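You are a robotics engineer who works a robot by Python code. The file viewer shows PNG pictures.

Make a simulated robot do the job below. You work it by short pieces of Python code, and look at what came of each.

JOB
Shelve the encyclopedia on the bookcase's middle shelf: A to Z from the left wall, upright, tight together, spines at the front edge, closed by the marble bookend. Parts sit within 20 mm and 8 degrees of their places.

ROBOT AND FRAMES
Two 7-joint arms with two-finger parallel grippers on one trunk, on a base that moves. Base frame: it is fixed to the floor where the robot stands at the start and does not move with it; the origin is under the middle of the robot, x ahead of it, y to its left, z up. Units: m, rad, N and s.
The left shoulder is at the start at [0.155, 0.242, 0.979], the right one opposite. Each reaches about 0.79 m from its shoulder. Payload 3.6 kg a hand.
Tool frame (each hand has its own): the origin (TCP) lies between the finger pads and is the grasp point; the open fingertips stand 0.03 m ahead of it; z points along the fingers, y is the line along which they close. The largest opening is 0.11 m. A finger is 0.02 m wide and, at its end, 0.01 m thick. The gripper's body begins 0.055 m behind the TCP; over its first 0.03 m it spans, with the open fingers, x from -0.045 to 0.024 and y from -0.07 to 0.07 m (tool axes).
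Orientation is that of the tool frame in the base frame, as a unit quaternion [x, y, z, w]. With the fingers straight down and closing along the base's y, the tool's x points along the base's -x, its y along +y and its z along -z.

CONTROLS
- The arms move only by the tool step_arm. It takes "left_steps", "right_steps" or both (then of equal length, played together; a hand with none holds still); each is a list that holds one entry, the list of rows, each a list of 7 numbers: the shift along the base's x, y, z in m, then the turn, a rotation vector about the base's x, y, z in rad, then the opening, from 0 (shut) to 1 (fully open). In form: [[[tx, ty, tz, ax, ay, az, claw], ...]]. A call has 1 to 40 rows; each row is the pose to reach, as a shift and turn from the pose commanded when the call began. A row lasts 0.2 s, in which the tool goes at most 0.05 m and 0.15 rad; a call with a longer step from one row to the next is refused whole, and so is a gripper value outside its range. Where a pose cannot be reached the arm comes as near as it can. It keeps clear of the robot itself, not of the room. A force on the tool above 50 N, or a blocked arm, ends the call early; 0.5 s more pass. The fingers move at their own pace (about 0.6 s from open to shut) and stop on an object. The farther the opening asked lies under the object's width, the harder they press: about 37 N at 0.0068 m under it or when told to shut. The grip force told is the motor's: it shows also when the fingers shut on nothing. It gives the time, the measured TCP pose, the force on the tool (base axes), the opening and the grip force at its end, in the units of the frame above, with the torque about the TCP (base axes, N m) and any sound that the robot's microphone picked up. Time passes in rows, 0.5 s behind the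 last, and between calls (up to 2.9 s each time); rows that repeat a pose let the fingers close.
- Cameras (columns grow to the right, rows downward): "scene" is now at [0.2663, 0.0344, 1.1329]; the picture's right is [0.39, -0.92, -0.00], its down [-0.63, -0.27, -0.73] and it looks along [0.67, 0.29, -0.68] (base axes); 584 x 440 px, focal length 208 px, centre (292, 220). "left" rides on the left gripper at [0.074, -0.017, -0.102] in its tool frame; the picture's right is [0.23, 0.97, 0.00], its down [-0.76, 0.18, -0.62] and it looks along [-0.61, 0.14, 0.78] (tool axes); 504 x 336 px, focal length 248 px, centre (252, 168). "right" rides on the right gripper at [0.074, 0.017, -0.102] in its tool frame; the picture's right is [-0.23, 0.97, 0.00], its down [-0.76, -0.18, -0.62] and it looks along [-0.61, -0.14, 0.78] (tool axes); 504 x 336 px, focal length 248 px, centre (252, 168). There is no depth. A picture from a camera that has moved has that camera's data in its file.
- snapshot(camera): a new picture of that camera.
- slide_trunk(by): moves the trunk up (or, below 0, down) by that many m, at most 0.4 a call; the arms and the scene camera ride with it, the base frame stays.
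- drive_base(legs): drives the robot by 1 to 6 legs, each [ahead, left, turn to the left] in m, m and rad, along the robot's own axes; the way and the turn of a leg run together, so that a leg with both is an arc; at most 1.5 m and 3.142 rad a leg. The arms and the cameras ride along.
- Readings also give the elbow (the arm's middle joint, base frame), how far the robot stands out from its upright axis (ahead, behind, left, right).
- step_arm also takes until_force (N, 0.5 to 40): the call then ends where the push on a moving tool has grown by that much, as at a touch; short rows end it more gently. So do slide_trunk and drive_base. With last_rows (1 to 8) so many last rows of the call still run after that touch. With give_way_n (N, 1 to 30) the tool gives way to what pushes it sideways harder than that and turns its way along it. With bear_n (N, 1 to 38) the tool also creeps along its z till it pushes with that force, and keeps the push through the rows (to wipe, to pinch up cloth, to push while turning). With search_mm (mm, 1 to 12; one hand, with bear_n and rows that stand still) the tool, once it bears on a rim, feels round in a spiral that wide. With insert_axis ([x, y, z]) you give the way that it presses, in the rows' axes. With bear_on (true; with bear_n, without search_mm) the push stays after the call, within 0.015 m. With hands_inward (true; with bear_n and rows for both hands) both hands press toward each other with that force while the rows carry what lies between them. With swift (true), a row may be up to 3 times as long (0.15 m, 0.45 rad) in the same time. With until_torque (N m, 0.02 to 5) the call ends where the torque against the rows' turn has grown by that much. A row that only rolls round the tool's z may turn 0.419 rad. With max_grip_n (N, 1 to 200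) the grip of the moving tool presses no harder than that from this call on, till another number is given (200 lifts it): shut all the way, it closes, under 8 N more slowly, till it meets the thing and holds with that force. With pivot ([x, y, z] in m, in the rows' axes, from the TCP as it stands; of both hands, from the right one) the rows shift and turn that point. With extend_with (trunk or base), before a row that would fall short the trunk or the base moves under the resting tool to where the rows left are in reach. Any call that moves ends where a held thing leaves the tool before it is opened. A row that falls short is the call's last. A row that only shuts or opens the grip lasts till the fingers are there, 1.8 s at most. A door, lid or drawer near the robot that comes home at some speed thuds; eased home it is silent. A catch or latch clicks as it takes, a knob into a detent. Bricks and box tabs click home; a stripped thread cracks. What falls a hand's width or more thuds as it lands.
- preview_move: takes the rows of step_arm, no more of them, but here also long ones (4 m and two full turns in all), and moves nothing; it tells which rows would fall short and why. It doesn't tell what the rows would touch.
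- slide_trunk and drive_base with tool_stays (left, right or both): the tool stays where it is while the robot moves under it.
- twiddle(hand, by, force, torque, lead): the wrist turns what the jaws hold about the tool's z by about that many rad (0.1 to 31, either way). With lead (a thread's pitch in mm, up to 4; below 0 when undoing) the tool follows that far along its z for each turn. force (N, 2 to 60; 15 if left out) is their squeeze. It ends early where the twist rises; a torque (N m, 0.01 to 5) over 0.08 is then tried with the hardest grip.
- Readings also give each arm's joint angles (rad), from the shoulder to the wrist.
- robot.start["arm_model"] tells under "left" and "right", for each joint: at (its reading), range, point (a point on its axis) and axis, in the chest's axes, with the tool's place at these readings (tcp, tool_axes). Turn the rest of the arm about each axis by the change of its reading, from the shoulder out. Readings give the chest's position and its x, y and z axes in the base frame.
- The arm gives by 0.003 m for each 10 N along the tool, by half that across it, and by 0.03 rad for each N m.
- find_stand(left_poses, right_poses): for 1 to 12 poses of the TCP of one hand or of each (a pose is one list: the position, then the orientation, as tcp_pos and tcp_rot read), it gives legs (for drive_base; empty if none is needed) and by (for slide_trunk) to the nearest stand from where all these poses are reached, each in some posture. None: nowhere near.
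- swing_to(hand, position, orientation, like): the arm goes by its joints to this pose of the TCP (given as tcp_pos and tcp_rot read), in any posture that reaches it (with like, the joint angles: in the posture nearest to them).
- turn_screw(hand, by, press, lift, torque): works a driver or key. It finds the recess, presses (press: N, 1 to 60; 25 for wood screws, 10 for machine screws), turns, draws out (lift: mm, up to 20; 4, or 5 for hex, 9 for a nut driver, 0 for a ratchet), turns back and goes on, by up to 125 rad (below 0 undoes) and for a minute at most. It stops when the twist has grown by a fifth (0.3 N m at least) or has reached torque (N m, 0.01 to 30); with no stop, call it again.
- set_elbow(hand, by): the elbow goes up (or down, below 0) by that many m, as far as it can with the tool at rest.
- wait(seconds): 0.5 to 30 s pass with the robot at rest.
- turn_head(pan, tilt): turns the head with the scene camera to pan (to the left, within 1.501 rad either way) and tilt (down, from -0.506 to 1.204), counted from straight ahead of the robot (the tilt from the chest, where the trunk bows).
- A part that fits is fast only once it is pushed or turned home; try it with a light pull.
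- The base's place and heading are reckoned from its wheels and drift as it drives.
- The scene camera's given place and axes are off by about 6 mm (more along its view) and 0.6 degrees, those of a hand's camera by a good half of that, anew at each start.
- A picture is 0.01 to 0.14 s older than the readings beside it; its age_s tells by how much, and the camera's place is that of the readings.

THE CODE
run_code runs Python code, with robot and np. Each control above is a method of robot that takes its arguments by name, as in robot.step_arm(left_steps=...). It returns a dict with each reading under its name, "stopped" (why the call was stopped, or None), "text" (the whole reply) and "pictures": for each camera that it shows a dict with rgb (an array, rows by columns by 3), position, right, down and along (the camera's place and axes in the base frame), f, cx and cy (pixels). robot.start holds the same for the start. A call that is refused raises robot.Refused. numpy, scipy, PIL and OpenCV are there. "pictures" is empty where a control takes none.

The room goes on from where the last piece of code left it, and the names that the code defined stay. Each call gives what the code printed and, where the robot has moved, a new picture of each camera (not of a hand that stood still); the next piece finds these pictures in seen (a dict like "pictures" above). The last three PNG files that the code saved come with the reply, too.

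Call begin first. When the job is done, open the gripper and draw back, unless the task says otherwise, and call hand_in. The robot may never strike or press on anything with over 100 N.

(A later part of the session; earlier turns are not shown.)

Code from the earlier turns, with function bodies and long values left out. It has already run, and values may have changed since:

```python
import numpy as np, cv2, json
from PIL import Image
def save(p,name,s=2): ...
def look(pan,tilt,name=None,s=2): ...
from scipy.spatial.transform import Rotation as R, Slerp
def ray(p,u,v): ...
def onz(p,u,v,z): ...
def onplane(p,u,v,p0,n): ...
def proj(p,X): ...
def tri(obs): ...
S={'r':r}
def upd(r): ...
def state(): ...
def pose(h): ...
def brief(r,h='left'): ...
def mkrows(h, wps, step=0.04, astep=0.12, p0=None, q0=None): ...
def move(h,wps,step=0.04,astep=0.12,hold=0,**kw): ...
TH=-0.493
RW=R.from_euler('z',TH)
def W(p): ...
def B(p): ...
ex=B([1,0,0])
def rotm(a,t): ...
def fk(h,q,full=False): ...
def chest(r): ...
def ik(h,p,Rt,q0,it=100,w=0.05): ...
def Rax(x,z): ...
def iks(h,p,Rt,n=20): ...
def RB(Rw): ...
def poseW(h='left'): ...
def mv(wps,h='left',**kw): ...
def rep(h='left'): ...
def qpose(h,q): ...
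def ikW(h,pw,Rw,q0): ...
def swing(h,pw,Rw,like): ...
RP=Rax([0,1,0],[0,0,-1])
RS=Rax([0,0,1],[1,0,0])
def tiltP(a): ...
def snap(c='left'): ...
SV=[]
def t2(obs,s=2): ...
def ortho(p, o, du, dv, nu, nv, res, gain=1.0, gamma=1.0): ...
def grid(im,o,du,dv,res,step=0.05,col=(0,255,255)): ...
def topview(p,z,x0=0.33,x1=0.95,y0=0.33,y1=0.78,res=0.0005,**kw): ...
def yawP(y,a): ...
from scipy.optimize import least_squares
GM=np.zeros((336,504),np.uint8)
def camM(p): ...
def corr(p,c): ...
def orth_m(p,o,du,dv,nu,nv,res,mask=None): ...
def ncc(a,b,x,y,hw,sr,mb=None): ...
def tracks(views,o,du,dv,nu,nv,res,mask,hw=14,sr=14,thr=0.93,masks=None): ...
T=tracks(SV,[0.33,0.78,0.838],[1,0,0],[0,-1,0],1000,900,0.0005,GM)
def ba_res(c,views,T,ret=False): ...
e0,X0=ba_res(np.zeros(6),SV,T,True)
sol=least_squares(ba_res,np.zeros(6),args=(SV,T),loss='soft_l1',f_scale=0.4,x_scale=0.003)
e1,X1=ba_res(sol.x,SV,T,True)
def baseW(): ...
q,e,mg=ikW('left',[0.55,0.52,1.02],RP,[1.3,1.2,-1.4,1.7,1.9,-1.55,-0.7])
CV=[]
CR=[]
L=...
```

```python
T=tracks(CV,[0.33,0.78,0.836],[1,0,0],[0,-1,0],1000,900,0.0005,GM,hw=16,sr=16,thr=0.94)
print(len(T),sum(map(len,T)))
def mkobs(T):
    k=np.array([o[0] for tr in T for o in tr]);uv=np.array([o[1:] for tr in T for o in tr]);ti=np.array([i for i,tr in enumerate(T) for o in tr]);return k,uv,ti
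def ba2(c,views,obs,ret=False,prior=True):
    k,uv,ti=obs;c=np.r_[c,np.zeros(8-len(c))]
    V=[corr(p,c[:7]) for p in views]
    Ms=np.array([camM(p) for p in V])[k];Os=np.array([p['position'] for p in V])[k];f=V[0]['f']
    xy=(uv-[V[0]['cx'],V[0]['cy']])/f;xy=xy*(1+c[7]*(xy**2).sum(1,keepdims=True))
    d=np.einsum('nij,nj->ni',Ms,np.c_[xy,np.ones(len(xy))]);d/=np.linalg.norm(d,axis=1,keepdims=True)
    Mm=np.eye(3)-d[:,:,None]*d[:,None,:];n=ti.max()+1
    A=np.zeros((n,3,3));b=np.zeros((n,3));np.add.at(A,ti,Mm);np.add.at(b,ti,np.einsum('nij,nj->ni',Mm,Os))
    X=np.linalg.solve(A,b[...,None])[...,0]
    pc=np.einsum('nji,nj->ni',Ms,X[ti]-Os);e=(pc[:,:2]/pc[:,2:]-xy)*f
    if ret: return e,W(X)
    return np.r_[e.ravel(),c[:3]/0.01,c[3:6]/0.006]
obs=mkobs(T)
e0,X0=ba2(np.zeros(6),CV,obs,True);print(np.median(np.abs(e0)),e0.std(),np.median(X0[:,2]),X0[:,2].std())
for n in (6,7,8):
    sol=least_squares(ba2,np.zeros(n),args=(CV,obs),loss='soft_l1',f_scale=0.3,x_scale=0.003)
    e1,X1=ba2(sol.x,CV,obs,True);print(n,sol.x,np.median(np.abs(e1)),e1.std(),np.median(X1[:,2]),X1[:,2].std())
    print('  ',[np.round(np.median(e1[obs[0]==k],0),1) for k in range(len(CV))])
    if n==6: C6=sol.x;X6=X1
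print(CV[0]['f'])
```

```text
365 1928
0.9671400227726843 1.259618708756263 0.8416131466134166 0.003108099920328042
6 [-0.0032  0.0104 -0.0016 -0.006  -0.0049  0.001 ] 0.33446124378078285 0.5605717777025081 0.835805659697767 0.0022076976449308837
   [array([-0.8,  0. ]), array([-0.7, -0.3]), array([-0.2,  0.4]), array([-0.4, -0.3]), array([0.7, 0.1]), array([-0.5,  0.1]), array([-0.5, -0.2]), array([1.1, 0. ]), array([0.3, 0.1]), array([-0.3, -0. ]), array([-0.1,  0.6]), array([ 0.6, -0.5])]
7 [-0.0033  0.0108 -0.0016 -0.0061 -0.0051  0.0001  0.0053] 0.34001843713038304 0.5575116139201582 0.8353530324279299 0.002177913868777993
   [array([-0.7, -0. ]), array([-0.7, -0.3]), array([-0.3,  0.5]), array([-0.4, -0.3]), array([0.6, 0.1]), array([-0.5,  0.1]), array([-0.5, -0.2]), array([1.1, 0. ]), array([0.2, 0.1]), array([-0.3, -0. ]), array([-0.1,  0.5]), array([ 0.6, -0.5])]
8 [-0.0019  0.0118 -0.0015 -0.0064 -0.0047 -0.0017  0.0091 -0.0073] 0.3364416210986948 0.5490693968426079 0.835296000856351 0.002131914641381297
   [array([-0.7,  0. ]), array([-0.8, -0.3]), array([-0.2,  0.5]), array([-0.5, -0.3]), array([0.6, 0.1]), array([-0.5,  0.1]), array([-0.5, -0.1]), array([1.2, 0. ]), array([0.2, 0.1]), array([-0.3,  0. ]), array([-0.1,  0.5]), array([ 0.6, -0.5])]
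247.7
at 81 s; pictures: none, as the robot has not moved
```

```python
CL=C6.copy()
def snapL(): return corr(snap('left'),CL)
ZS=0.836
A_=np.polyfit(X6[:,0],X6[:,2],1),np.polyfit(X6[:,1],X6[:,2],1);print(A_)
def mosaic(views,o,du,dv,nu,nv,res,mask):
    ims=[];ws=[]
    for p in views:
        im,m=orth_m(p,o,du,dv,nu,nv,res,mask);im=im.astype(np.float32);im[m==0]=np.nan;ims.append(im)
    import warnings
    with warnings.catch_warnings():
        warnings.simplefilter('ignore');out=np.nanmedian(np.array(ims),0)
    return np.nan_to_num(out).astype(np.uint8)
CVc=[corr(p,CL) for p in CV]
RO=[0.33,0.78,ZS];RRES=0.0005
REF=mosaic(CVc,RO,[1,0,0],[0,-1,0],1240,900,RRES,GM)
Image.fromarray(grid(REF.copy(),RO,[1,0,0],[0,-1,0],RRES)).save('a.png')
```

```text
(array([0.0124, 0.8283]), array([0.0024, 0.8344]))
at 81 s; pictures: a.png
```

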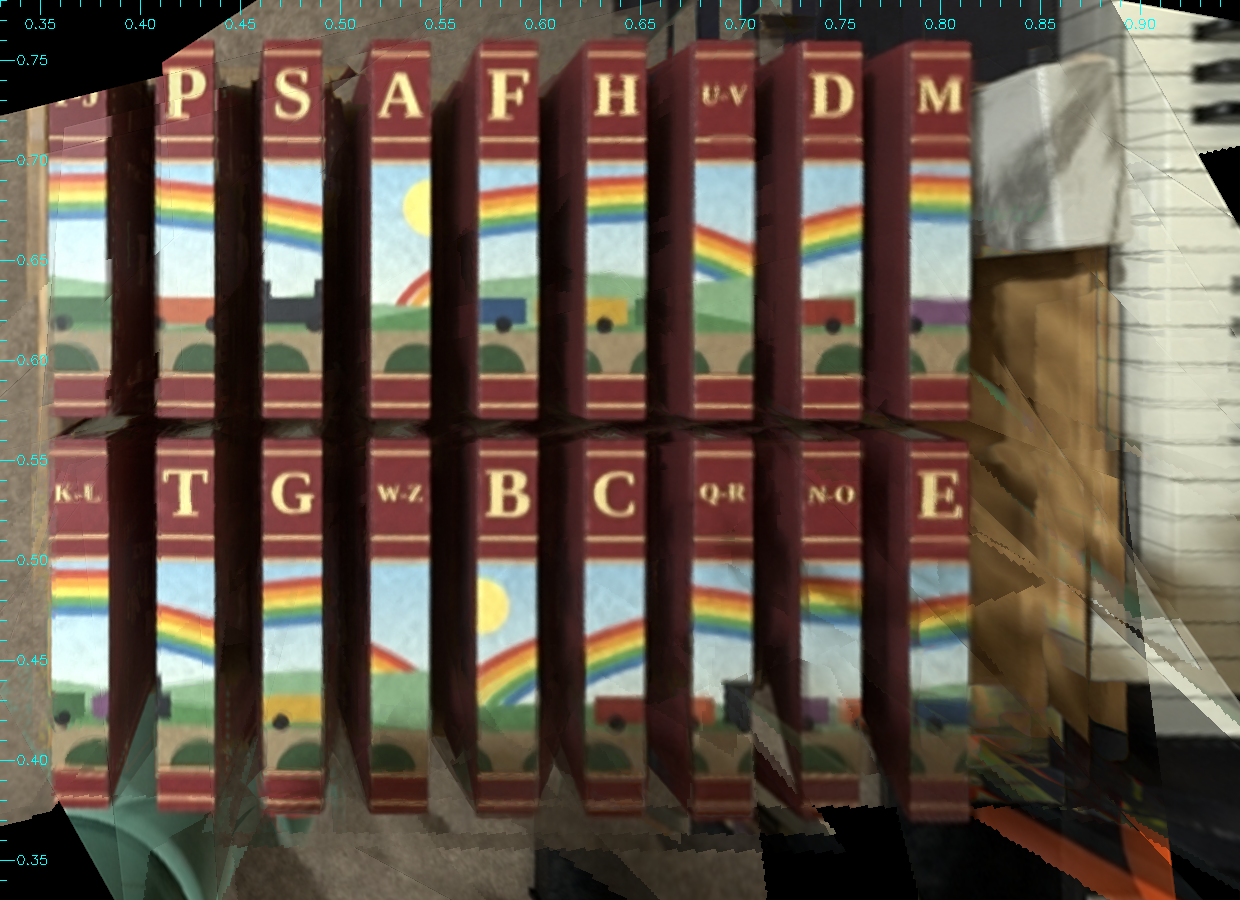

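```python
ROWS={'far':['I-J','P','S','A','F','H','U-V','D','M'],'near':['K-L','T','G','W-Z','B','C','Q-R','N-O','E']}
ORDER=['A','B','C','D','E','F','G','H','I-J','K-L','M','N-O','P','Q-R','S','T','U-V','W-Z']
BK={}
for row,y in (('far',0.6655),('near',0.4665)):
    for i,n in enumerate(ROWS[row]): BK[n]=np.array([0.3685+0.054*i,y])
TAKEN=[]
def refpx(x,y): return (x-RO[0])/RRES,(RO[1]-y)/RRES
def rigid(P,Q,w=None):
    # Q ~ Rot(th) P + t, robust
    keep=np.ones(len(P),bool)
    for it in range(4):
        pm,qm=P[keep].mean(0),Q[keep].mean(0);a=P[keep]-pm;b=Q[keep]-qm
        th=np.arctan2((a[:,0]*b[:,1]-a[:,1]*b[:,0]).sum(),(a*b).sum())
        Rm=np.array([[np.cos(th),-np.sin(th)],[np.sin(th),np.cos(th)]]);t=qm-Rm@pm
        e=np.linalg.norm(P@Rm.T+t-Q,axis=1);keep=e<max(0.0012,2.5*np.median(e))
    return th,t,e,keep
def match_rack(p,names=None,sr=30,mask=None):
    im,m=orth_m(p,RO,[1,0,0],[0,-1,0],1240,900,RRES,GM if mask is None else mask)
    pad=80;imp=cv2.copyMakeBorder(im,pad,pad,pad,pad,0);mp=cv2.copyMakeBorder(m,pad,pad,pad,pad,0);rp=cv2.copyMakeBorder(REF,pad,pad,pad,pad,0)
    out=[]
    for n in (names or [n for n in ORDER if n not in TAKEN]):
        for dy in (0.066,0.012,-0.045,-0.065):
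            x,y=BK[n]+[0,dy];u,v=map(lambda a:int(round(a)),refpx(x,y))
            if REF[v-30:v+30,u-30:u+30].max(2).min()==0 and dy>0.05 and n in('I-J',): continue
            r=ncc(rp,imp,u+pad,v+pad,34,sr,mp)
            if r and r[2]>0.85: out.append((n,x,y,x+r[0]*RRES,y-r[1]*RRES,r[2]))
    return out
for p in SV+CV[:5]:
    o=match_rack(corr(p,CL));a=np.array([r[1:] for r in o]);th,t,e,k=rigid(a[:,:2],a[:,2:4])
    print(len(o),k.sum(),round(th,4),np.median(a[:,2:4]-a[:,:2],0),np.median(e).round(4))
SVc=[corr(p,CL) for p in SV]
t2([(SVc[1],923,229),(SVc[2],703,183)])
t2([(SVc[1],980,72),(SVc[2],744,10)])
t2([(SVc[1],886,224),(SVc[2],648,181)])
t2([(SVc[1],926,66),(SVc[2],679,2)])
t2([(SVc[1],807,213),(SVc[2],598,172)])
p=corr(snap('scene'),np.zeros(6));save(p,'a.png',2)
```

```text
33 31 -0.0002 [-0.0015  0.0013] 0.0002
28 28 -0.0004 [0.0004 0.001 ] 0.0002
12 12 -0.0016 [-0.0007  0.0023] 0.0004
18 15 -0.0011 [-0.0005  0.0008] 0.0005
27 27 -0.0003 [-0.0012  0.0013] 0.0004
25 25 0.0008 [-0.0024  0.0007] 0.0002
24 23 0.0018 [-0.0011  0.0023] 0.0002
13 12 0.0006 [0.0009 0.0001] 0.0004
20 16 -0.0003 [ 0.0004 -0.0004] 0.001
20 18 0.0006 [-0.0001  0.0007] 0.0004
17 16 -0.0003 [ 0.0003 -0.0003] 0.0003
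35 35 0.0005 [-0.001  -0.0001] 0.0002
[0.9051 0.6623 0.8292] [array([ 0.3, -0.5]), array([-0.2,  0.6])]
[0.8971 0.7566 0.8253] [array([ 0.2, -0.3]), array([-0.2,  0.4])]
[0.8656 0.6569 0.8427] [array([-0.4,  0.9]), array([ 0.2, -0.9])]
[0.8579 0.7499 0.829 ] [array([ 0.2, -0.3]), array([-0.1,  0.3])]
[0.8489 0.6563 0.7904] [array([-0.,  0.]), array([ 0., -0.])]
at 81 s; pictures: a.png
```

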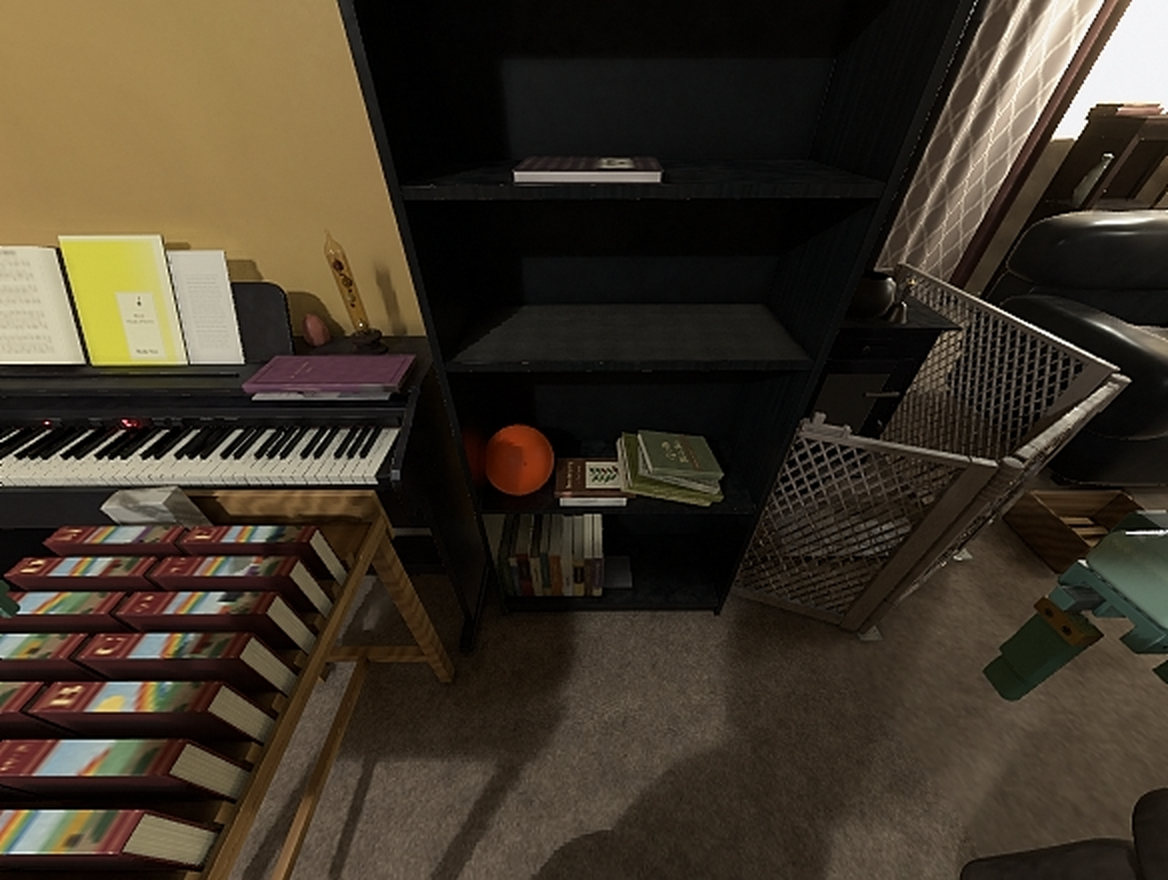

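```python
def goto_base(x,y,h=0.0,**kw):
    b=baseW();d=np.array([x,y])-b[:2];c,s=np.cos(b[2]),np.sin(b[2])
    r=upd(robot.drive_base(legs=[[float(c*d[0]+s*d[1]),float(-s*d[0]+c*d[1]),float(h-b[2])]],**kw));print('base',baseW(),r['stopped']);return r
def prev(wps,h='left',**kw):
    w=[(None if p is None else B(p),None if q is None else RW*q,g) for p,q,g in wps]
    rows,_=mkrows(h,w,**kw);t=robot.preview_move(**{h+'_steps':[rows]})['text'];print(len(rows),t);return t
mv([([0.6,0.52,1.02],RP,None)])
goto_base(0.38,-0.03);rep()
prev([([0.92,0.2,1.05],RS,None)])
```

```text
base [ 0.381  -0.0329 -0.007 ] None
t=83.9 pW=[0.7303 0.5214 1.0211] x=[0.0045 1.     0.0004] z=[ 0.0072  0.0003 -1.    ] F=[-0.3 -0.9  0.4] T=[-0.01 -0.07  0.  ] gap=0.1097 gf=0.0 q=[ 1.62  1.7  -1.39  1.81  2.27 -2.02 -0.79] stop=None
18 every row is in reach
at 84 s; pictures: scene, right, left
```

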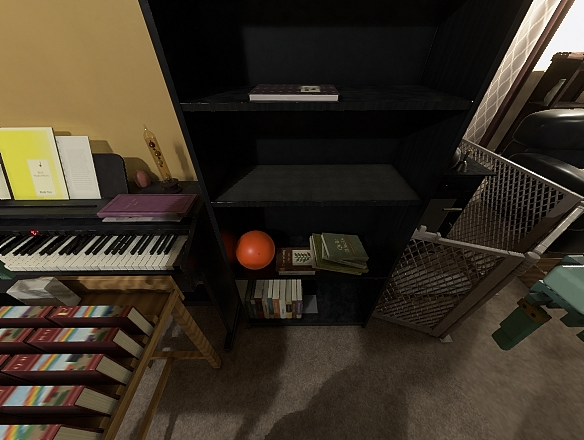

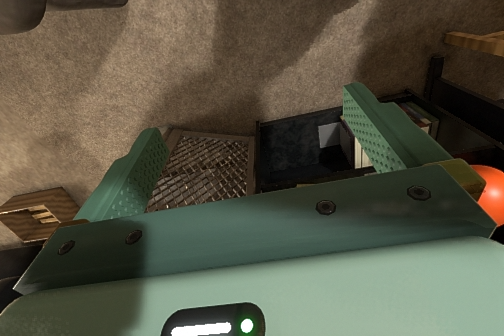

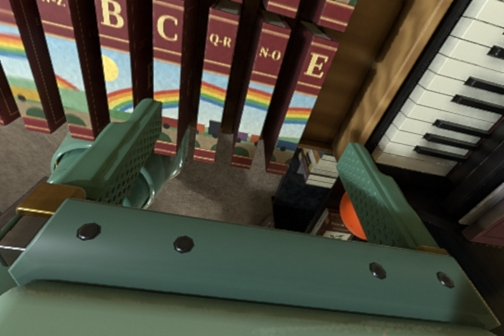

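```python
def enh(p,g=0.5): return (255*(p['rgb']/255.)**g).astype(np.uint8)
def savee(p,name,s=2,g=0.5):
    q=dict(p);q['rgb']=enh(p,g);save(q,name,s)
mv([([0.92,0.2,1.05],RS,None)]);rep();print(W(S['r']['left_elbow']))
HV=[]
for P in ([1.0,0.2,1.02],[1.03,0.10,0.99]):
    mv([(P,RS,None)],hold=1);state();rep();HV.append(snapL())
savee(HV[0],'a.png');savee(HV[1],'b.png');SC1=snap('scene');savee(SC1,'c.png')
```

```text
t=88.4 pW=[0.9221 0.2015 1.0507] x=[-0.0055 -0.0014  1.    ] z=[1.     0.0017 0.0055] F=[-0.   0.1  0. ] T=[ 0.01 -0.    0.  ] gap=0.1097 gf=0.1 q=[ 1.47  1.01 -1.79  2.26  0.01 -1.57 -0.86] stop=None
   ! left joints allow a turn about the tool's z of: [2.618, -5.934]
[0.6322 0.4616 1.1291]
t=90.1 pW=[0.9986 0.198  1.0185] x=[ 0.0031 -0.0007  1.    ] z=[ 1.     -0.0059 -0.0031] F=[ 0.3  0.9 -0.6] T=[ 0.    0.   -0.02] gap=0.1097 gf=0.0 q=[ 1.47  0.87 -1.79  1.92 -0.08 -1.35 -0.84] stop=None
t=91.7 pW=[1.0324 0.1015 0.9909] x=[ 0.0062 -0.0014  1.    ] z=[ 1.      0.0017 -0.0062] F=[ 0.2  0.9 -0.5] T=[0.01 0.02 0.02] gap=0.1097 gf=0.1 q=[ 1.41  0.53 -1.76  1.66 -0.01 -1.45 -0.83] stop=None
at 92 s; pictures: scene, left, a.png, b.png, c.png
```

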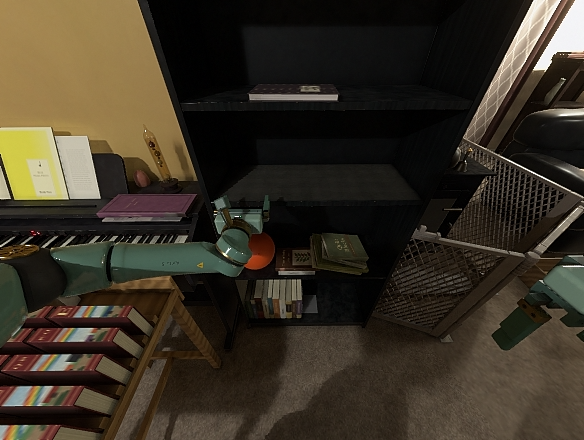

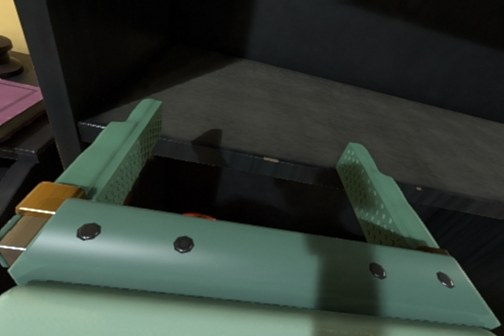

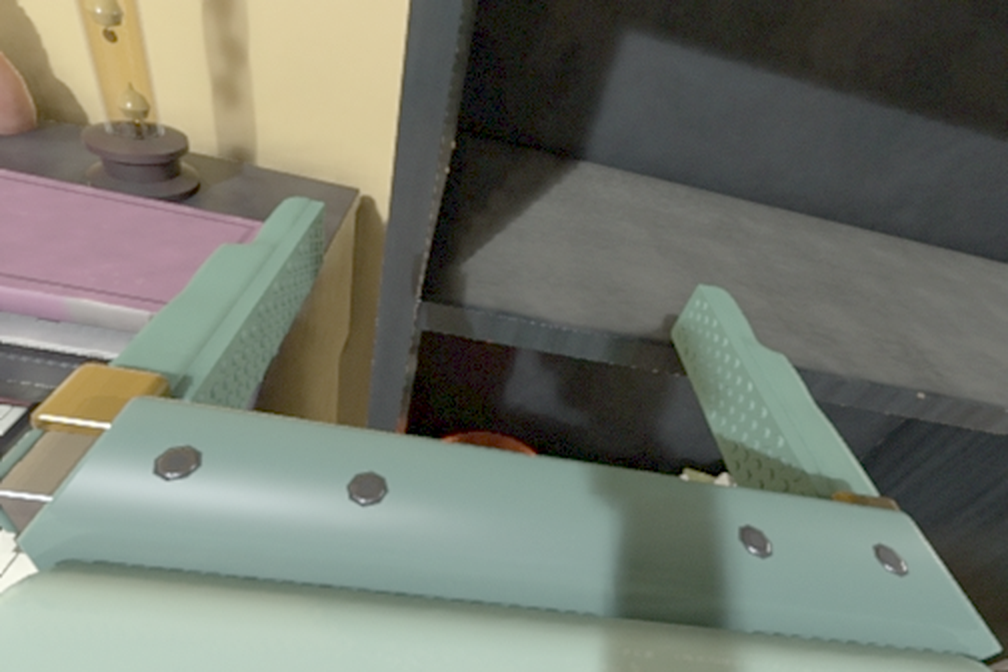

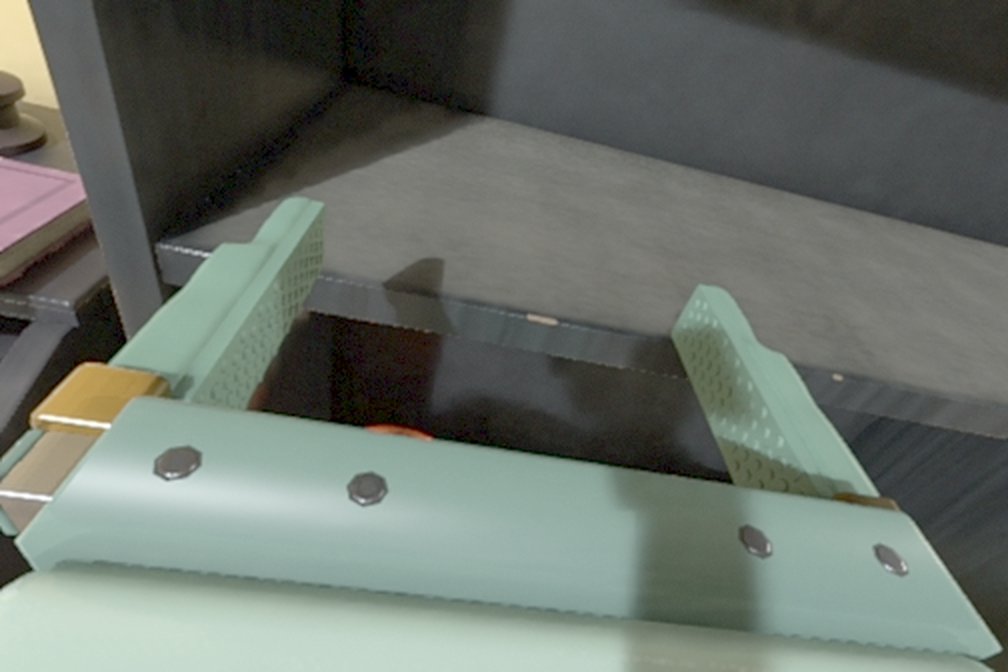

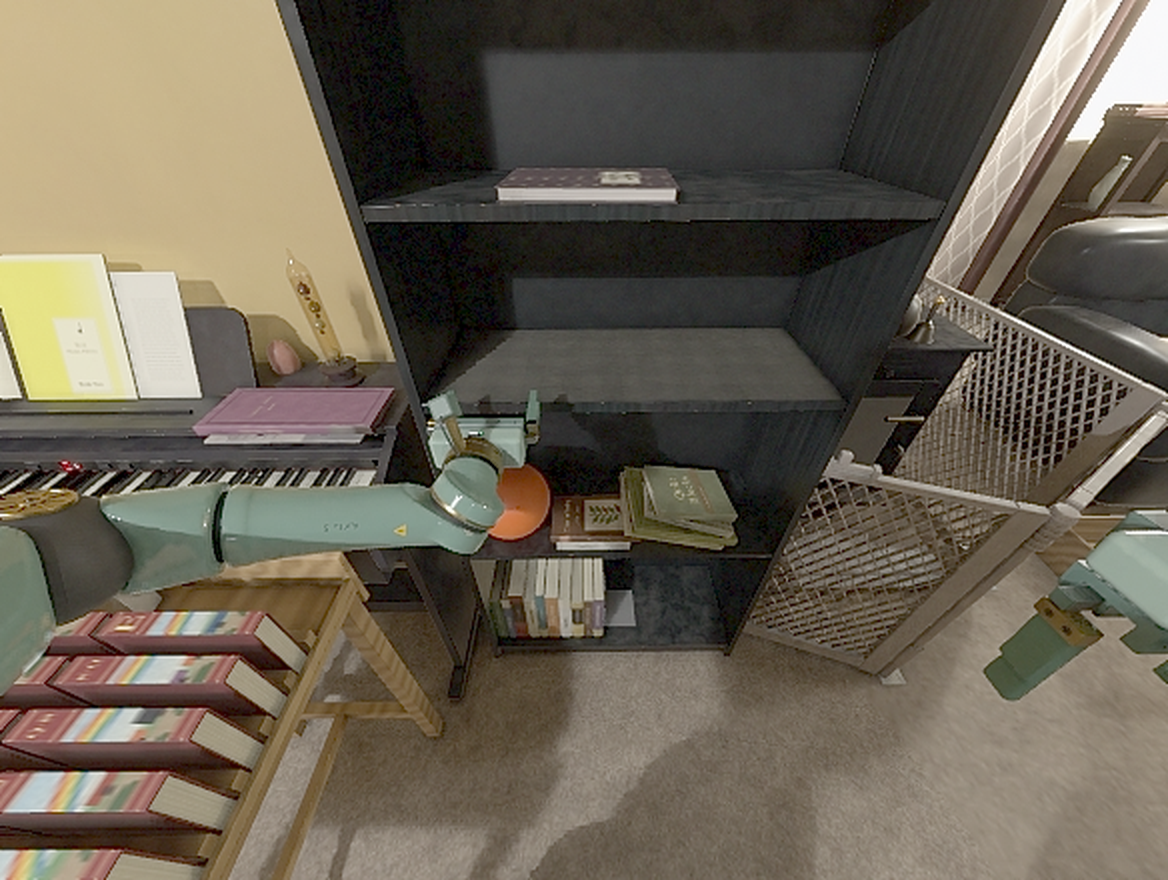

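```python
c1=t2([(HV[0],421,301),(HV[1],160,241)])
t2([(HV[0],920,396),(HV[1],542,320)])
t2([(HV[0],420,329),(HV[1],166,282)])
for p,u,v in ((HV[0],1000,404),(HV[1],1000,399),(HV[1],345,84),(HV[1],1000,244),(HV[1],480,115)):
    print(W(onz(p,u/2,v/2,c1[2])))
for u,v in ((475,0),(430,250),(408,0),(380,300)):
    print('wall',W(onplane(HV[0],u/2,v/2,B(c1),ex)))
```

```text
[1.0988 0.2276 0.9525] [array([ 0.3, -1.5]), array([-0.4,  1.9])]
[0.9777 0.1131 1.0379] [array([-0.1,  0.3]), array([ 0.1, -0.7])]
[1.0946 0.2258 0.938 ] [array([ 0.2, -0.9]), array([-0.2,  1.1])]
[ 1.1009 -0.116   0.9525]
[ 1.1047 -0.1563  0.9525]
[1.3602 0.2231 0.9525]
[ 1.373  -0.4119  0.9525]
[1.368  0.1156 0.9525]
wall [1.0988 0.2262 1.0756]
wall [1.0988 0.2274 0.9794]
wall [1.0988 0.2477 1.0705]
wall [1.0988 0.247  0.9468]
at 92 s; pictures: none, as the robot has not moved
```

```python
def touch(d,f=3,step=0.002,h='left',**kw):
    p,q=poseW(h);d=np.array(d,float)
    r=mv([(p+d,None,None)],h=h,step=max(step,np.linalg.norm(d)/39),until_force=f,**kw);rep(h);return r
FE=[]
for y in (0.16,-0.03):
    mv([([1.04,y,0.99],RS,0.0),([1.05,y,0.941],RS,0.0)],hold=2);rep()
    r=touch([0.04,0,0]);state();rep();FE.append(poseW()[0])
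    mv([([1.04,y,0.941],RS,0.0),([1.04,y,0.99],RS,0.0)])
print(FE)
```

```text
t=93.0 pW=[1.05   0.1588 0.9406] x=[-0.0031  0.0007  1.    ] z=[1.     0.003  0.0031] F=[ 0.5 -0.3  0. ] T=[-0.04  0.01  0.02] gap=0.0 gf=28.7 q=[ 1.35  0.6  -1.82  1.51 -0.21 -1.29 -0.69] stop=None
   ! left joints allow a turn about the tool's z of: [2.793, -6.283]
t=96.2 pW=[1.0702 0.1606 0.9411] x=[-0.0003  0.0014  1.    ] z=[1.     0.003  0.0003] F=[-0.7  0.4 -0.2] T=[0.01 0.   0.  ] gap=0.0 gf=28.5 q=[ 1.37  0.56 -1.82  1.42 -0.22 -1.22 -0.68] stop=stopped in row 14 (left hand): the force on the tool changed by as much as was asked; the commanded pose now lies on the row's line, as far along as the tool got
   ! left joints allow a turn about the tool's z of: [2.793, -6.283]
   ! stopped in row 14 (left hand): the force on the tool changed by as much as was asked; the commanded pose now lies on the row's line, as far along as the tool got
t=96.8 pW=[1.0703 0.1605 0.9411] x=[-0.0007  0.0027  1.    ] z=[1.     0.0044 0.0007] F=[-1.7  0.8 -2.3] T=[-0.01  0.05 -0.04] gap=0.0 gf=28.8 q=[ 1.37  0.56 -1.82  1.42 -0.22 -1.22 -0.69] stop=None
t=99.7 pW=[ 1.0516 -0.032   0.9408] x=[-0.0031  0.0007  1.    ] z=[ 1.     -0.0059  0.0031] F=[ 0.4  0.2 -0.6] T=[-0.03  0.03  0.02] gap=0.0 gf=28.8 q=[ 1.3   0.08 -1.75  1.17 -0.06 -1.43 -0.78] stop=None
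   ! left joints allow a turn about the tool's z of: [2.793, -4.538]
t=102.6 pW=[ 1.0705 -0.0297  0.9407] x=[-0.0048  0.0017  1.    ] z=[ 1.     -0.0042  0.0048] F=[-1.1 -0.1  0.2] T=[0.01 0.   0.02] gap=0.0 gf=28.7 q=[ 1.31  0.04 -1.77  1.06 -0.08 -1.34 -0.78] stop=stopped in row 12 (left hand): the force on the tool changed by as much as was asked; the commanded pose now lies on the row's line, as far along as the tool got
   ! left joints allow a turn about the tool's z of: [2.618, -4.538]
   ! stopped in row 12 (left hand): the force on the tool changed by as much as was asked; the commanded pose now lies on the row's line, as far along as the tool got
t=103.1 pW=[ 1.0705 -0.0297  0.9407] x=[-0.0017  0.001   1.    ] z=[ 1.     -0.0028  0.0017] F=[-1.7 -0.  -0.1] T=[-0.01 -0.04  0.04] gap=0.0 gf=29.0 q=[ 1.31  0.04 -1.77  1.06 -0.08 -1.34 -0.78] stop=None
[array([1.0703, 0.1605, 0.9411]), array([ 1.0705, -0.0297,  0.9407])]
at 104 s; pictures: scene, left
```

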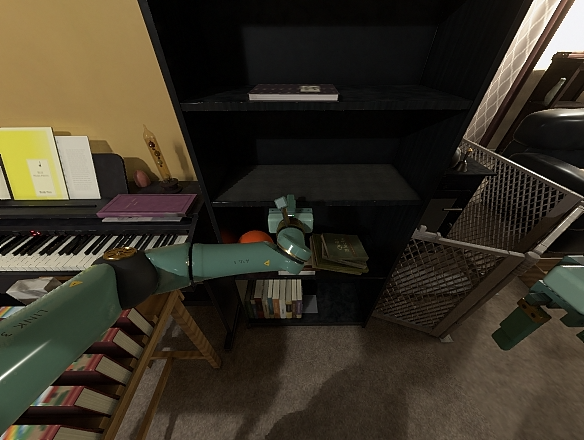

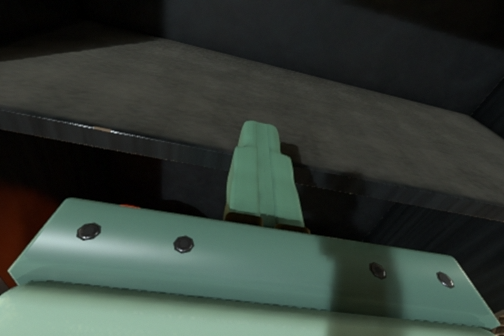

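```python
XF=1.1003;YW=0.227;ZT=0.952
state();p=snapL();P,Q=pose('left')
for uv in [(244,124),(276,127),(241,146),(280,149),(236,149),(291,157),(228,185),(297,195),(225,212),(303,224)]:
    X=onplane(p,uv[0],uv[1],P+Q.apply([0.009,0,0]),Q.apply([1,0,0]));print(uv,Q.inv().apply(X-P))
im=Image.fromarray(p['rgb'][100:250,190:340]).resize((900,900),Image.LANCZOS);im.save('a.png')
# book depth from the scene picture: bottom end of near-row volumes
for uv in [(150,812),(160,772),(238,793),(222,830)]:
    print(W(onplane(SC1,uv[0]/2,uv[1]/2,B([0,0.372,0]),B([0,1,0]))))
```

```text
(244, 124) [ 0.009  -0.0105  0.0263]
(276, 127) [0.009  0.0087 0.0307]
(241, 146) [ 0.009  -0.0116  0.0036]
(280, 149) [0.009  0.0088 0.0079]
(236, 149) [ 0.009  -0.014   0.0002]
(291, 157) [0.009  0.0141 0.0025]
(228, 185) [ 0.009  -0.0161 -0.0257]
(297, 195) [ 0.009   0.013  -0.0246]
(225, 212) [ 0.009  -0.0162 -0.0397]
(303, 224) [ 0.009   0.0129 -0.0397]
[0.6193 0.372  0.8327]
[0.6454 0.372  0.8497]
[0.6518 0.372  0.7195]
[0.6207 0.372  0.7157]
at 105 s; pictures: scene, left, a.png
```

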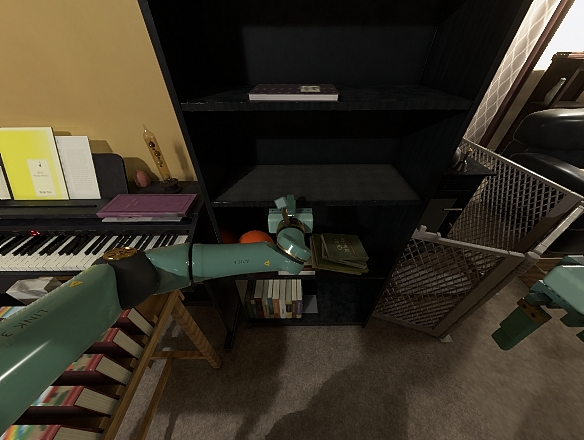

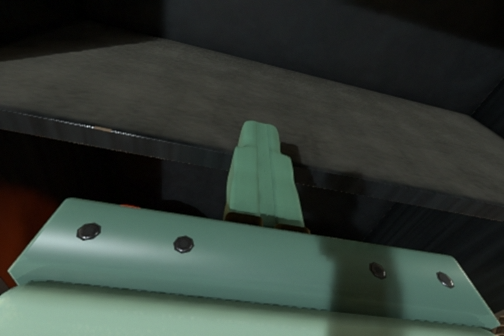

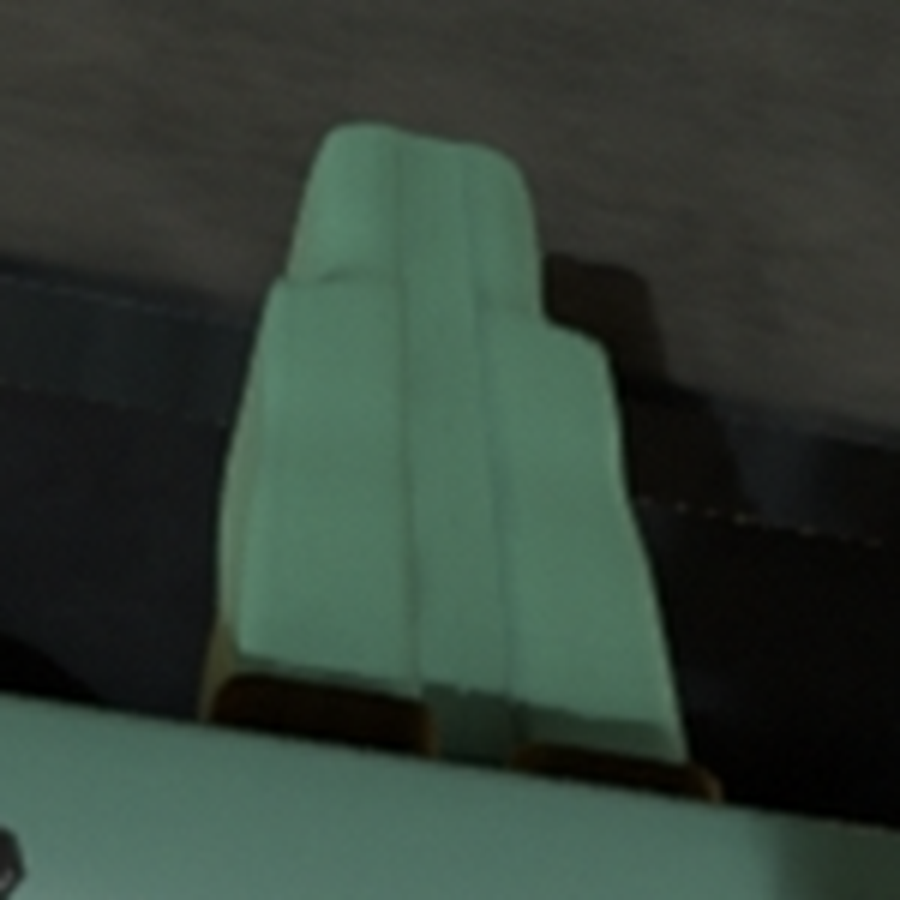

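```python
def locate(n,show=True):
    p=snapL();o=match_rack(p)
    a=np.array([r[1:] for r in o]);d=a[:,2:4]-a[:,:2]
    own=np.array([r[0]==n for r in o])
    th,t,e,k=rigid(a[:,:2],a[:,2:4])
    dd=np.median(d[own],0) if own.any() else None
    print('match',len(o),'th',round(th,4),'all',np.median(d,0),'own',own.sum(),d[own].round(4).tolist())
    return p,dd,th,np.median(d,0)
def viewpose(n): return [BK[n][0],BK[n][1]+0.0,0.96],tiltP(0.35)
mv([([0.92,0.2,1.05],RS,1.0)]);rep()
P,Rr=viewpose('A')
prev([([0.70,0.52,1.02],RP,None),(P,Rr,None),([*BK['A'],0.885],RP,None),([*BK['A'],0.831],RP,None),([*BK['A'],0.99],RP,None),([0.70,0.52,1.02],RP,None),([0.92,0.2,1.05],RS,None)],step=0.1,astep=0.3)
mv([([0.70,0.52,1.02],RP,None),(P,Rr,None)],hold=2);rep()
p,dd,th,da=locate('A')
```

```text
t=106.7 pW=[0.9203 0.1999 1.052 ] x=[-0.0021 -0.0034  1.    ] z=[ 1.     -0.0073  0.002 ] F=[0.  0.8 0.1] T=[ 0.02  0.02 -0.03] gap=0.1096 gf=0.1 q=[ 1.38  1.03 -1.68  2.27 -0.   -1.54 -0.93] stop=None
   ! left joints allow a turn about the tool's z of: [2.618, -5.934]
26 every row is in reach
t=112.2 pW=[0.5308 0.6676 0.9596] x=[-0.0024  0.9382  0.3462] z=[ 0.0001  0.3462 -0.9382] F=[ 0.1  0.4 -0.3] T=[ 0.01 -0.   -0.01] gap=0.1096 gf=0.0 q=[ 1.64  2.26 -1.7   1.89  1.66 -1.51 -1.41] stop=None
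   ! left joints allow a turn about the tool's z of: [1.571, -4.363]
match 16 th -0.0003 all [-0.0015  0.0011] own 4 [[-0.0017, 0.0011], [-0.0017, 0.0012], [-0.0017, 0.0011], [-0.0016, 0.001]]
at 112 s; pictures: scene, left
```

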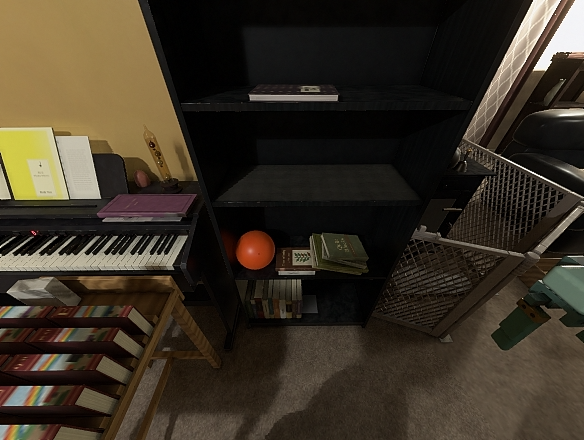

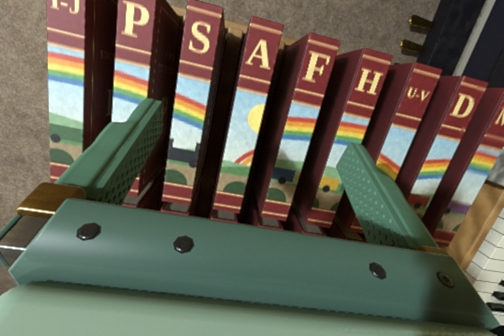

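```python
def fine(P,Rr,tol=0.0008,atol=0.005,n=2,h='left'):
    for i in range(n):
        p,q=poseW(h)
        if np.linalg.norm(p-P)<tol and (q*Rr.inv()).magnitude()<atol: break
        mv([(P,Rr,None)],h=h,hold=1)
OP=0.041/0.11
xy=BK['A']+dd
mv([([*xy,0.885],RP,OP)],hold=2);rep()
fine(np.r_[xy,0.88],RP);rep()
p=snapL();save(p,'a.png')
r=touch(np.r_[xy,0.831]-poseW()[0],f=4,step=0.004)
```

```text
t=113.6 pW=[0.5281 0.6646 0.8837] x=[ 0.      1.     -0.0048] z=[-0.0075 -0.0048 -1.    ] F=[0.1 0.6 0. ] T=[-0.01  0.    0.  ] gap=0.0413 gf=0.0 q=[ 1.75  2.11 -1.93  1.54  2.   -1.48 -1.71] stop=None
   ! left joints allow a turn about the tool's z of: [1.396, -5.411]
t=115.4 pW=[0.5289 0.6677 0.8806] x=[-0.0044  1.     -0.0027] z=[ 0.0007 -0.0027 -1.    ] F=[ 0.1 -0.8  0.3] T=[ 0.01 -0.03  0.  ] gap=0.0413 gf=0.1 q=[ 1.76  2.1  -1.94  1.52  2.   -1.46 -1.73] stop=None
   ! left joints allow a turn about the tool's z of: [1.396, -5.411]
t=118.4 pW=[0.5303 0.6672 0.8317] x=[-0.0044  1.     -0.0055] z=[ 0.0014 -0.0055 -1.    ] F=[-0.7  0.7 -0.9] T=[-0.    0.01 -0.03] gap=0.0413 gf=0.0 q=[ 1.86  2.05 -2.16  1.43  1.94 -1.31 -1.8 ] stop=None
   ! left joints allow a turn about the tool's z of: [1.222, -5.061]
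at 118 s; pictures: scene, left, a.png
```

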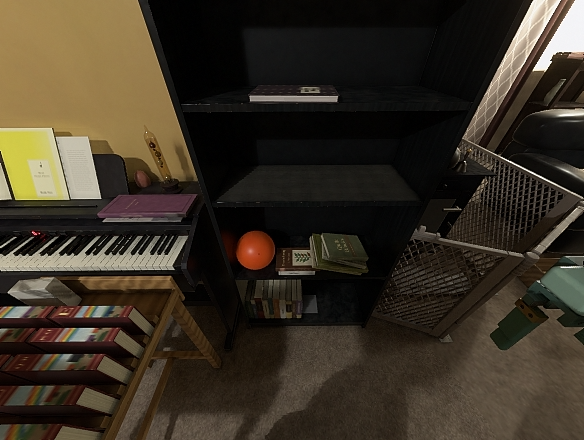

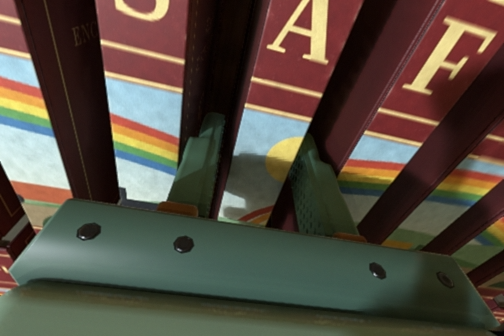

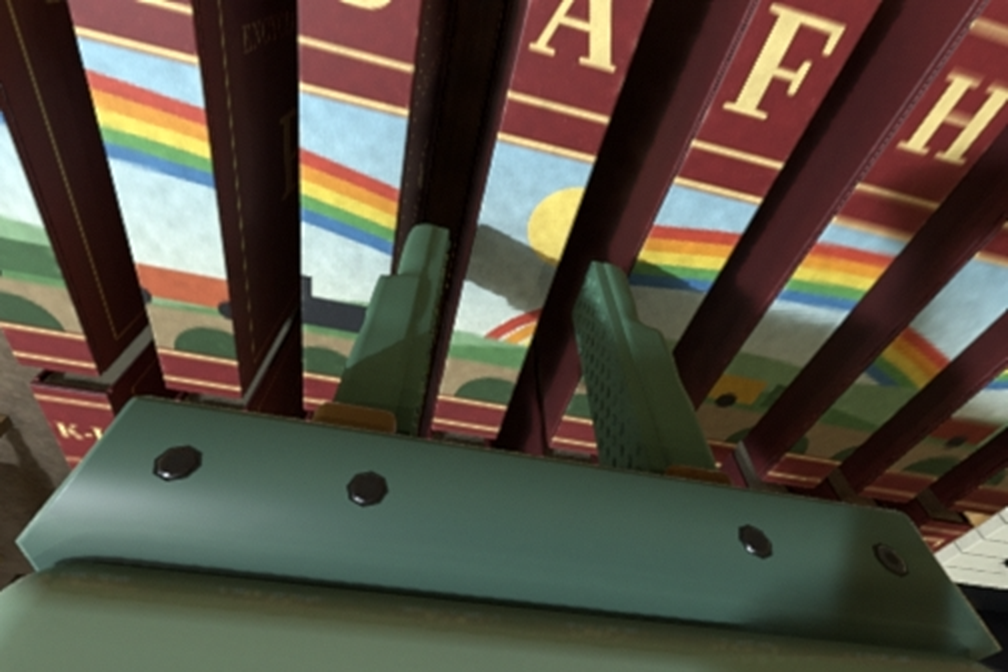

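```python
mv([(None,None,0.0)],hold=2);rep()
G0=snapL();GP=poseW()
p0=poseW()[0]
r=mv([(p0+[0,0,0.03],None,None)],step=0.008,until_force=20);rep()
state();rep()
r=mv([(np.r_[p0[:2],0.99],None,None)],step=0.02);rep()
state();rep()
G1=snapL()
Image.fromarray(np.hstack([G0['rgb'],G1['rgb']])).save('a.png')
```

```text
t=119.4 pW=[0.5296 0.6673 0.8319] x=[ 0.0011  1.     -0.0027] z=[ 0.0007 -0.0027 -1.    ] F=[-0.1 -0.6  2.1] T=[-0.34  0.09 -0.08] gap=0.0298 gf=36.9 q=[ 1.86  2.05 -2.16  1.43  1.93 -1.31 -1.8 ] stop=None
   ! left joints allow a turn about the tool's z of: [1.222, -5.061]
t=121.0 pW=[0.5291 0.6684 0.8625] x=[-0.0044  1.     -0.0055] z=[ 0.0014 -0.0055 -1.    ] F=[-0.5 -0.7 -5.5] T=[ 0.01 -0.    0.03] gap=0.0298 gf=36.8 q=[ 1.79  2.08 -2.02  1.48  1.97 -1.4  -1.76] stop=None
   ! left joints allow a turn about the tool's z of: [1.222, -5.411]
t=121.5 pW=[0.5289 0.6685 0.8622] x=[-0.0044  1.     -0.0055] z=[ 0.0014 -0.0055 -1.    ] F=[ 0.4 -0.5 -4.6] T=[-0.01  0.    0.03] gap=0.0298 gf=36.8 q=[ 1.79  2.08 -2.02  1.48  1.97 -1.4  -1.76] stop=None
t=123.4 pW=[0.5309 0.6689 0.9893] x=[ 0.      1.     -0.0045] z=[-0.0003 -0.0045 -1.    ] F=[-0.   0.1 -5.1] T=[0.02 0.02 0.  ] gap=0.0298 gf=36.5 q=[ 1.58  2.16 -1.54  1.59  2.21 -1.79 -1.59] stop=None
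   ! left joints allow a turn about the tool's z of: [1.92, -5.236]
t=123.9 pW=[0.531  0.6691 0.9888] x=[ 0.      1.     -0.0045] z=[-0.0003 -0.0045 -1.    ] F=[-0.3  1.  -5.5] T=[ 0.01 -0.    0.02] gap=0.0298 gf=37.0 q=[ 1.58  2.16 -1.54  1.59  2.21 -1.78 -1.59] stop=None
at 124 s; pictures: scene, left, a.png
```

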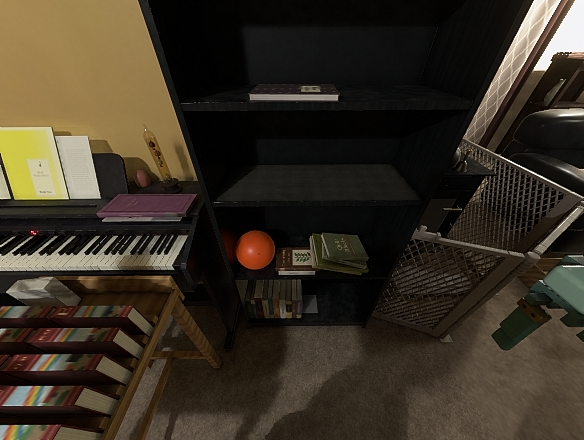

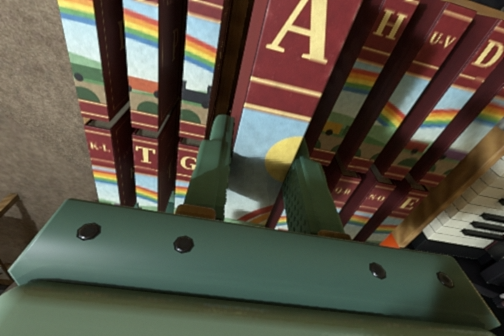

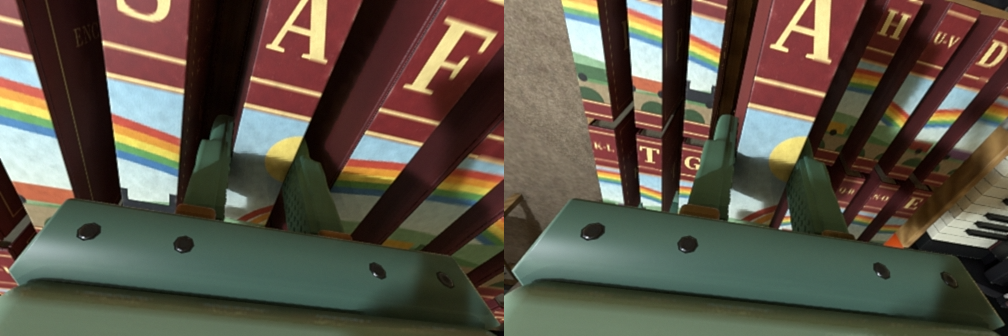

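```python
mv([([0.70,0.52,1.05],RP,None),([0.92,0.19,1.07],RS,None)],step=0.03,astep=0.09,hold=2);rep()
state();rep()
G2=snapL()
Image.fromarray(np.hstack([G1['rgb'],G2['rgb']])).resize((2016,672),Image.LANCZOS).save('a.png')
savee(snap('scene'),'b.png')
```

```text
t=128.5 pW=[0.8165 0.3433 1.0606] x=[0.3344 0.6392 0.6925] z=[ 0.6991  0.3246 -0.6371] F=[-0.2 -0.2 -6.4] T=[-0.13  0.24 -0.04] gap=0.0298 gf=37.3 q=[ 1.36  1.45 -1.19  2.51  1.28 -1.87 -0.61] stop=None
   ! left hand out of reach, approached as far as the arm can: row 21 (row 21: joint 4 at its end (1 is at the shoulder); short by 0.006 m and 0.035 rad)
   ! left joints allow a turn about the tool's z of: [2.269, -3.491]
t=129.0 pW=[0.8161 0.3435 1.0604] x=[0.3343 0.6345 0.6969] z=[ 0.6982  0.33   -0.6353] F=[ 0.1  0.6 -5.6] T=[-0.12  0.25  0.01] gap=0.0298 gf=36.7 q=[ 1.36  1.44 -1.19  2.51  1.28 -1.88 -0.61] stop=None
at 129 s; pictures: scene, left, b.png
```

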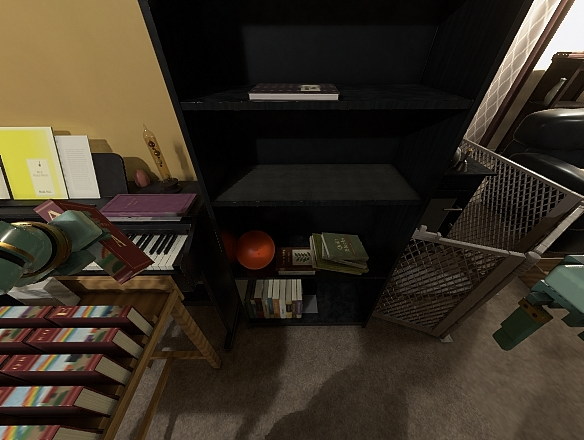

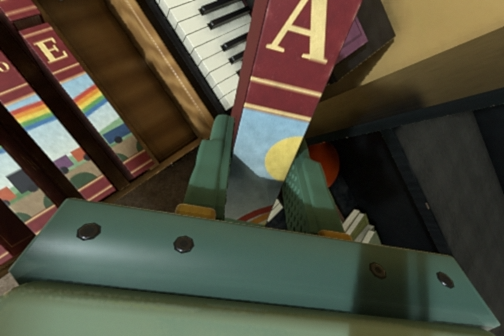

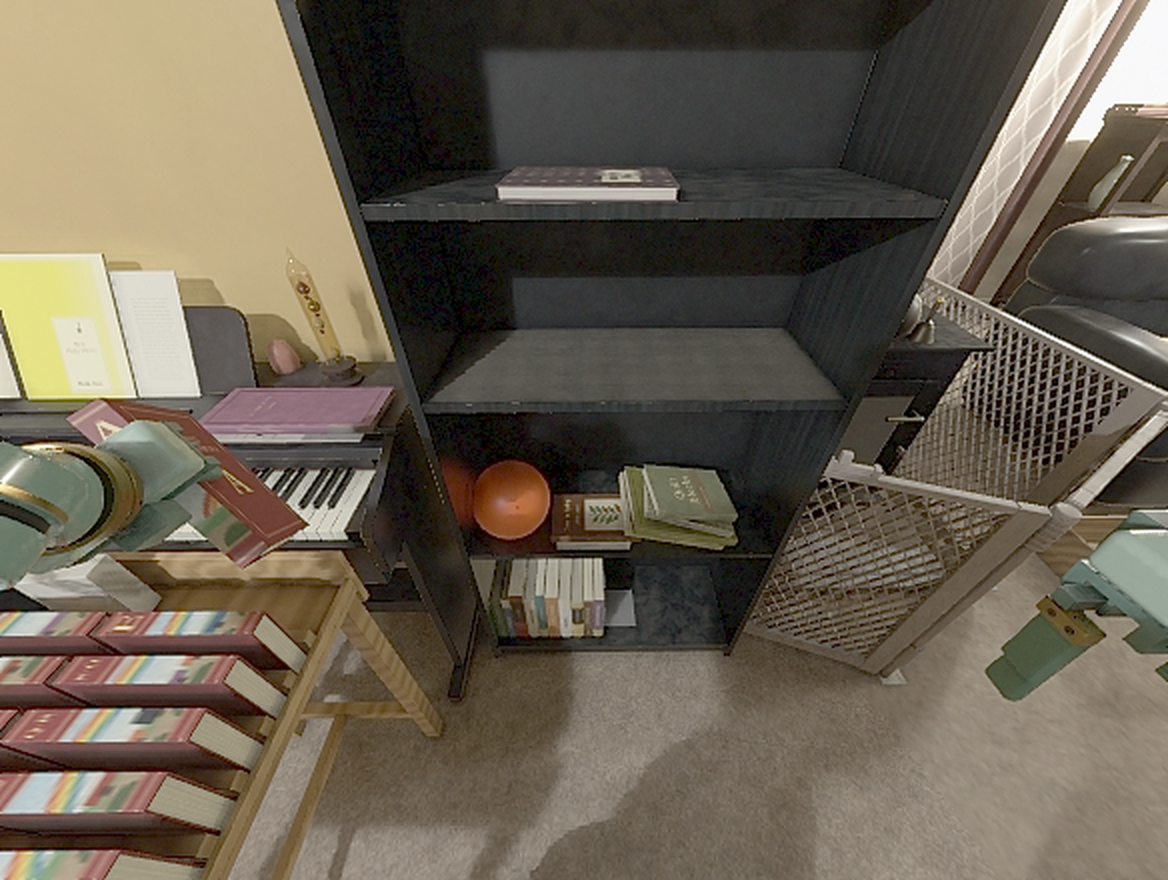

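```python
def smv(wps,h='left',**kw):
    w=[(None if p is None else B(p),None if q is None else RW*q,g) for p,q,g in wps]
    rows,_=mkrows(h,w,kw.get('step',0.04),kw.get('astep',0.12))
    t=robot.preview_move(**{h+'_steps':[rows]})['text']
    if 'every row is in reach' not in t: raise RuntimeError(t)
    r=mv(wps,h=h,**kw)
    if 'out of reach' in r['text'] or (r['stopped'] and 'until_force' not in kw):
        rep(h);raise RuntimeError('move fell short')
    return r
smv([([0.87,0.33,1.07],None,None),([0.94,0.19,1.07],RS,None)],step=0.03,astep=0.09,hold=2);rep()
state();rep()
G2=snapL()
Image.fromarray(np.hstack([G1['rgb'],G2['rgb']])).resize((1512,504),Image.LANCZOS).save('a.png')
savee(snap('scene'),'b.png')
```

```text
t=132.9 pW=[0.9414 0.1914 1.0714] x=[0.0075 0.0048 1.    ] z=[ 1.      0.0017 -0.0075] F=[-0.1  0.3 -5.1] T=[ 0.03  0.34 -0.01] gap=0.0298 gf=37.2 q=[ 1.32  0.98 -1.51  2.22  0.06 -1.49 -1.05] stop=None
   ! left joints allow a turn about the tool's z of: [2.618, -5.411]
t=133.4 pW=[0.9414 0.1914 1.0714] x=[0.0062 0.0045 1.    ] z=[ 1.      0.0047 -0.0062] F=[-0.5  0.4 -5. ] T=[0.01 0.34 0.01] gap=0.0298 gf=37.2 q=[ 1.31  0.98 -1.51  2.22  0.06 -1.49 -1.05] stop=None
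at 133 s; pictures: scene, left, a.png, b.png
```

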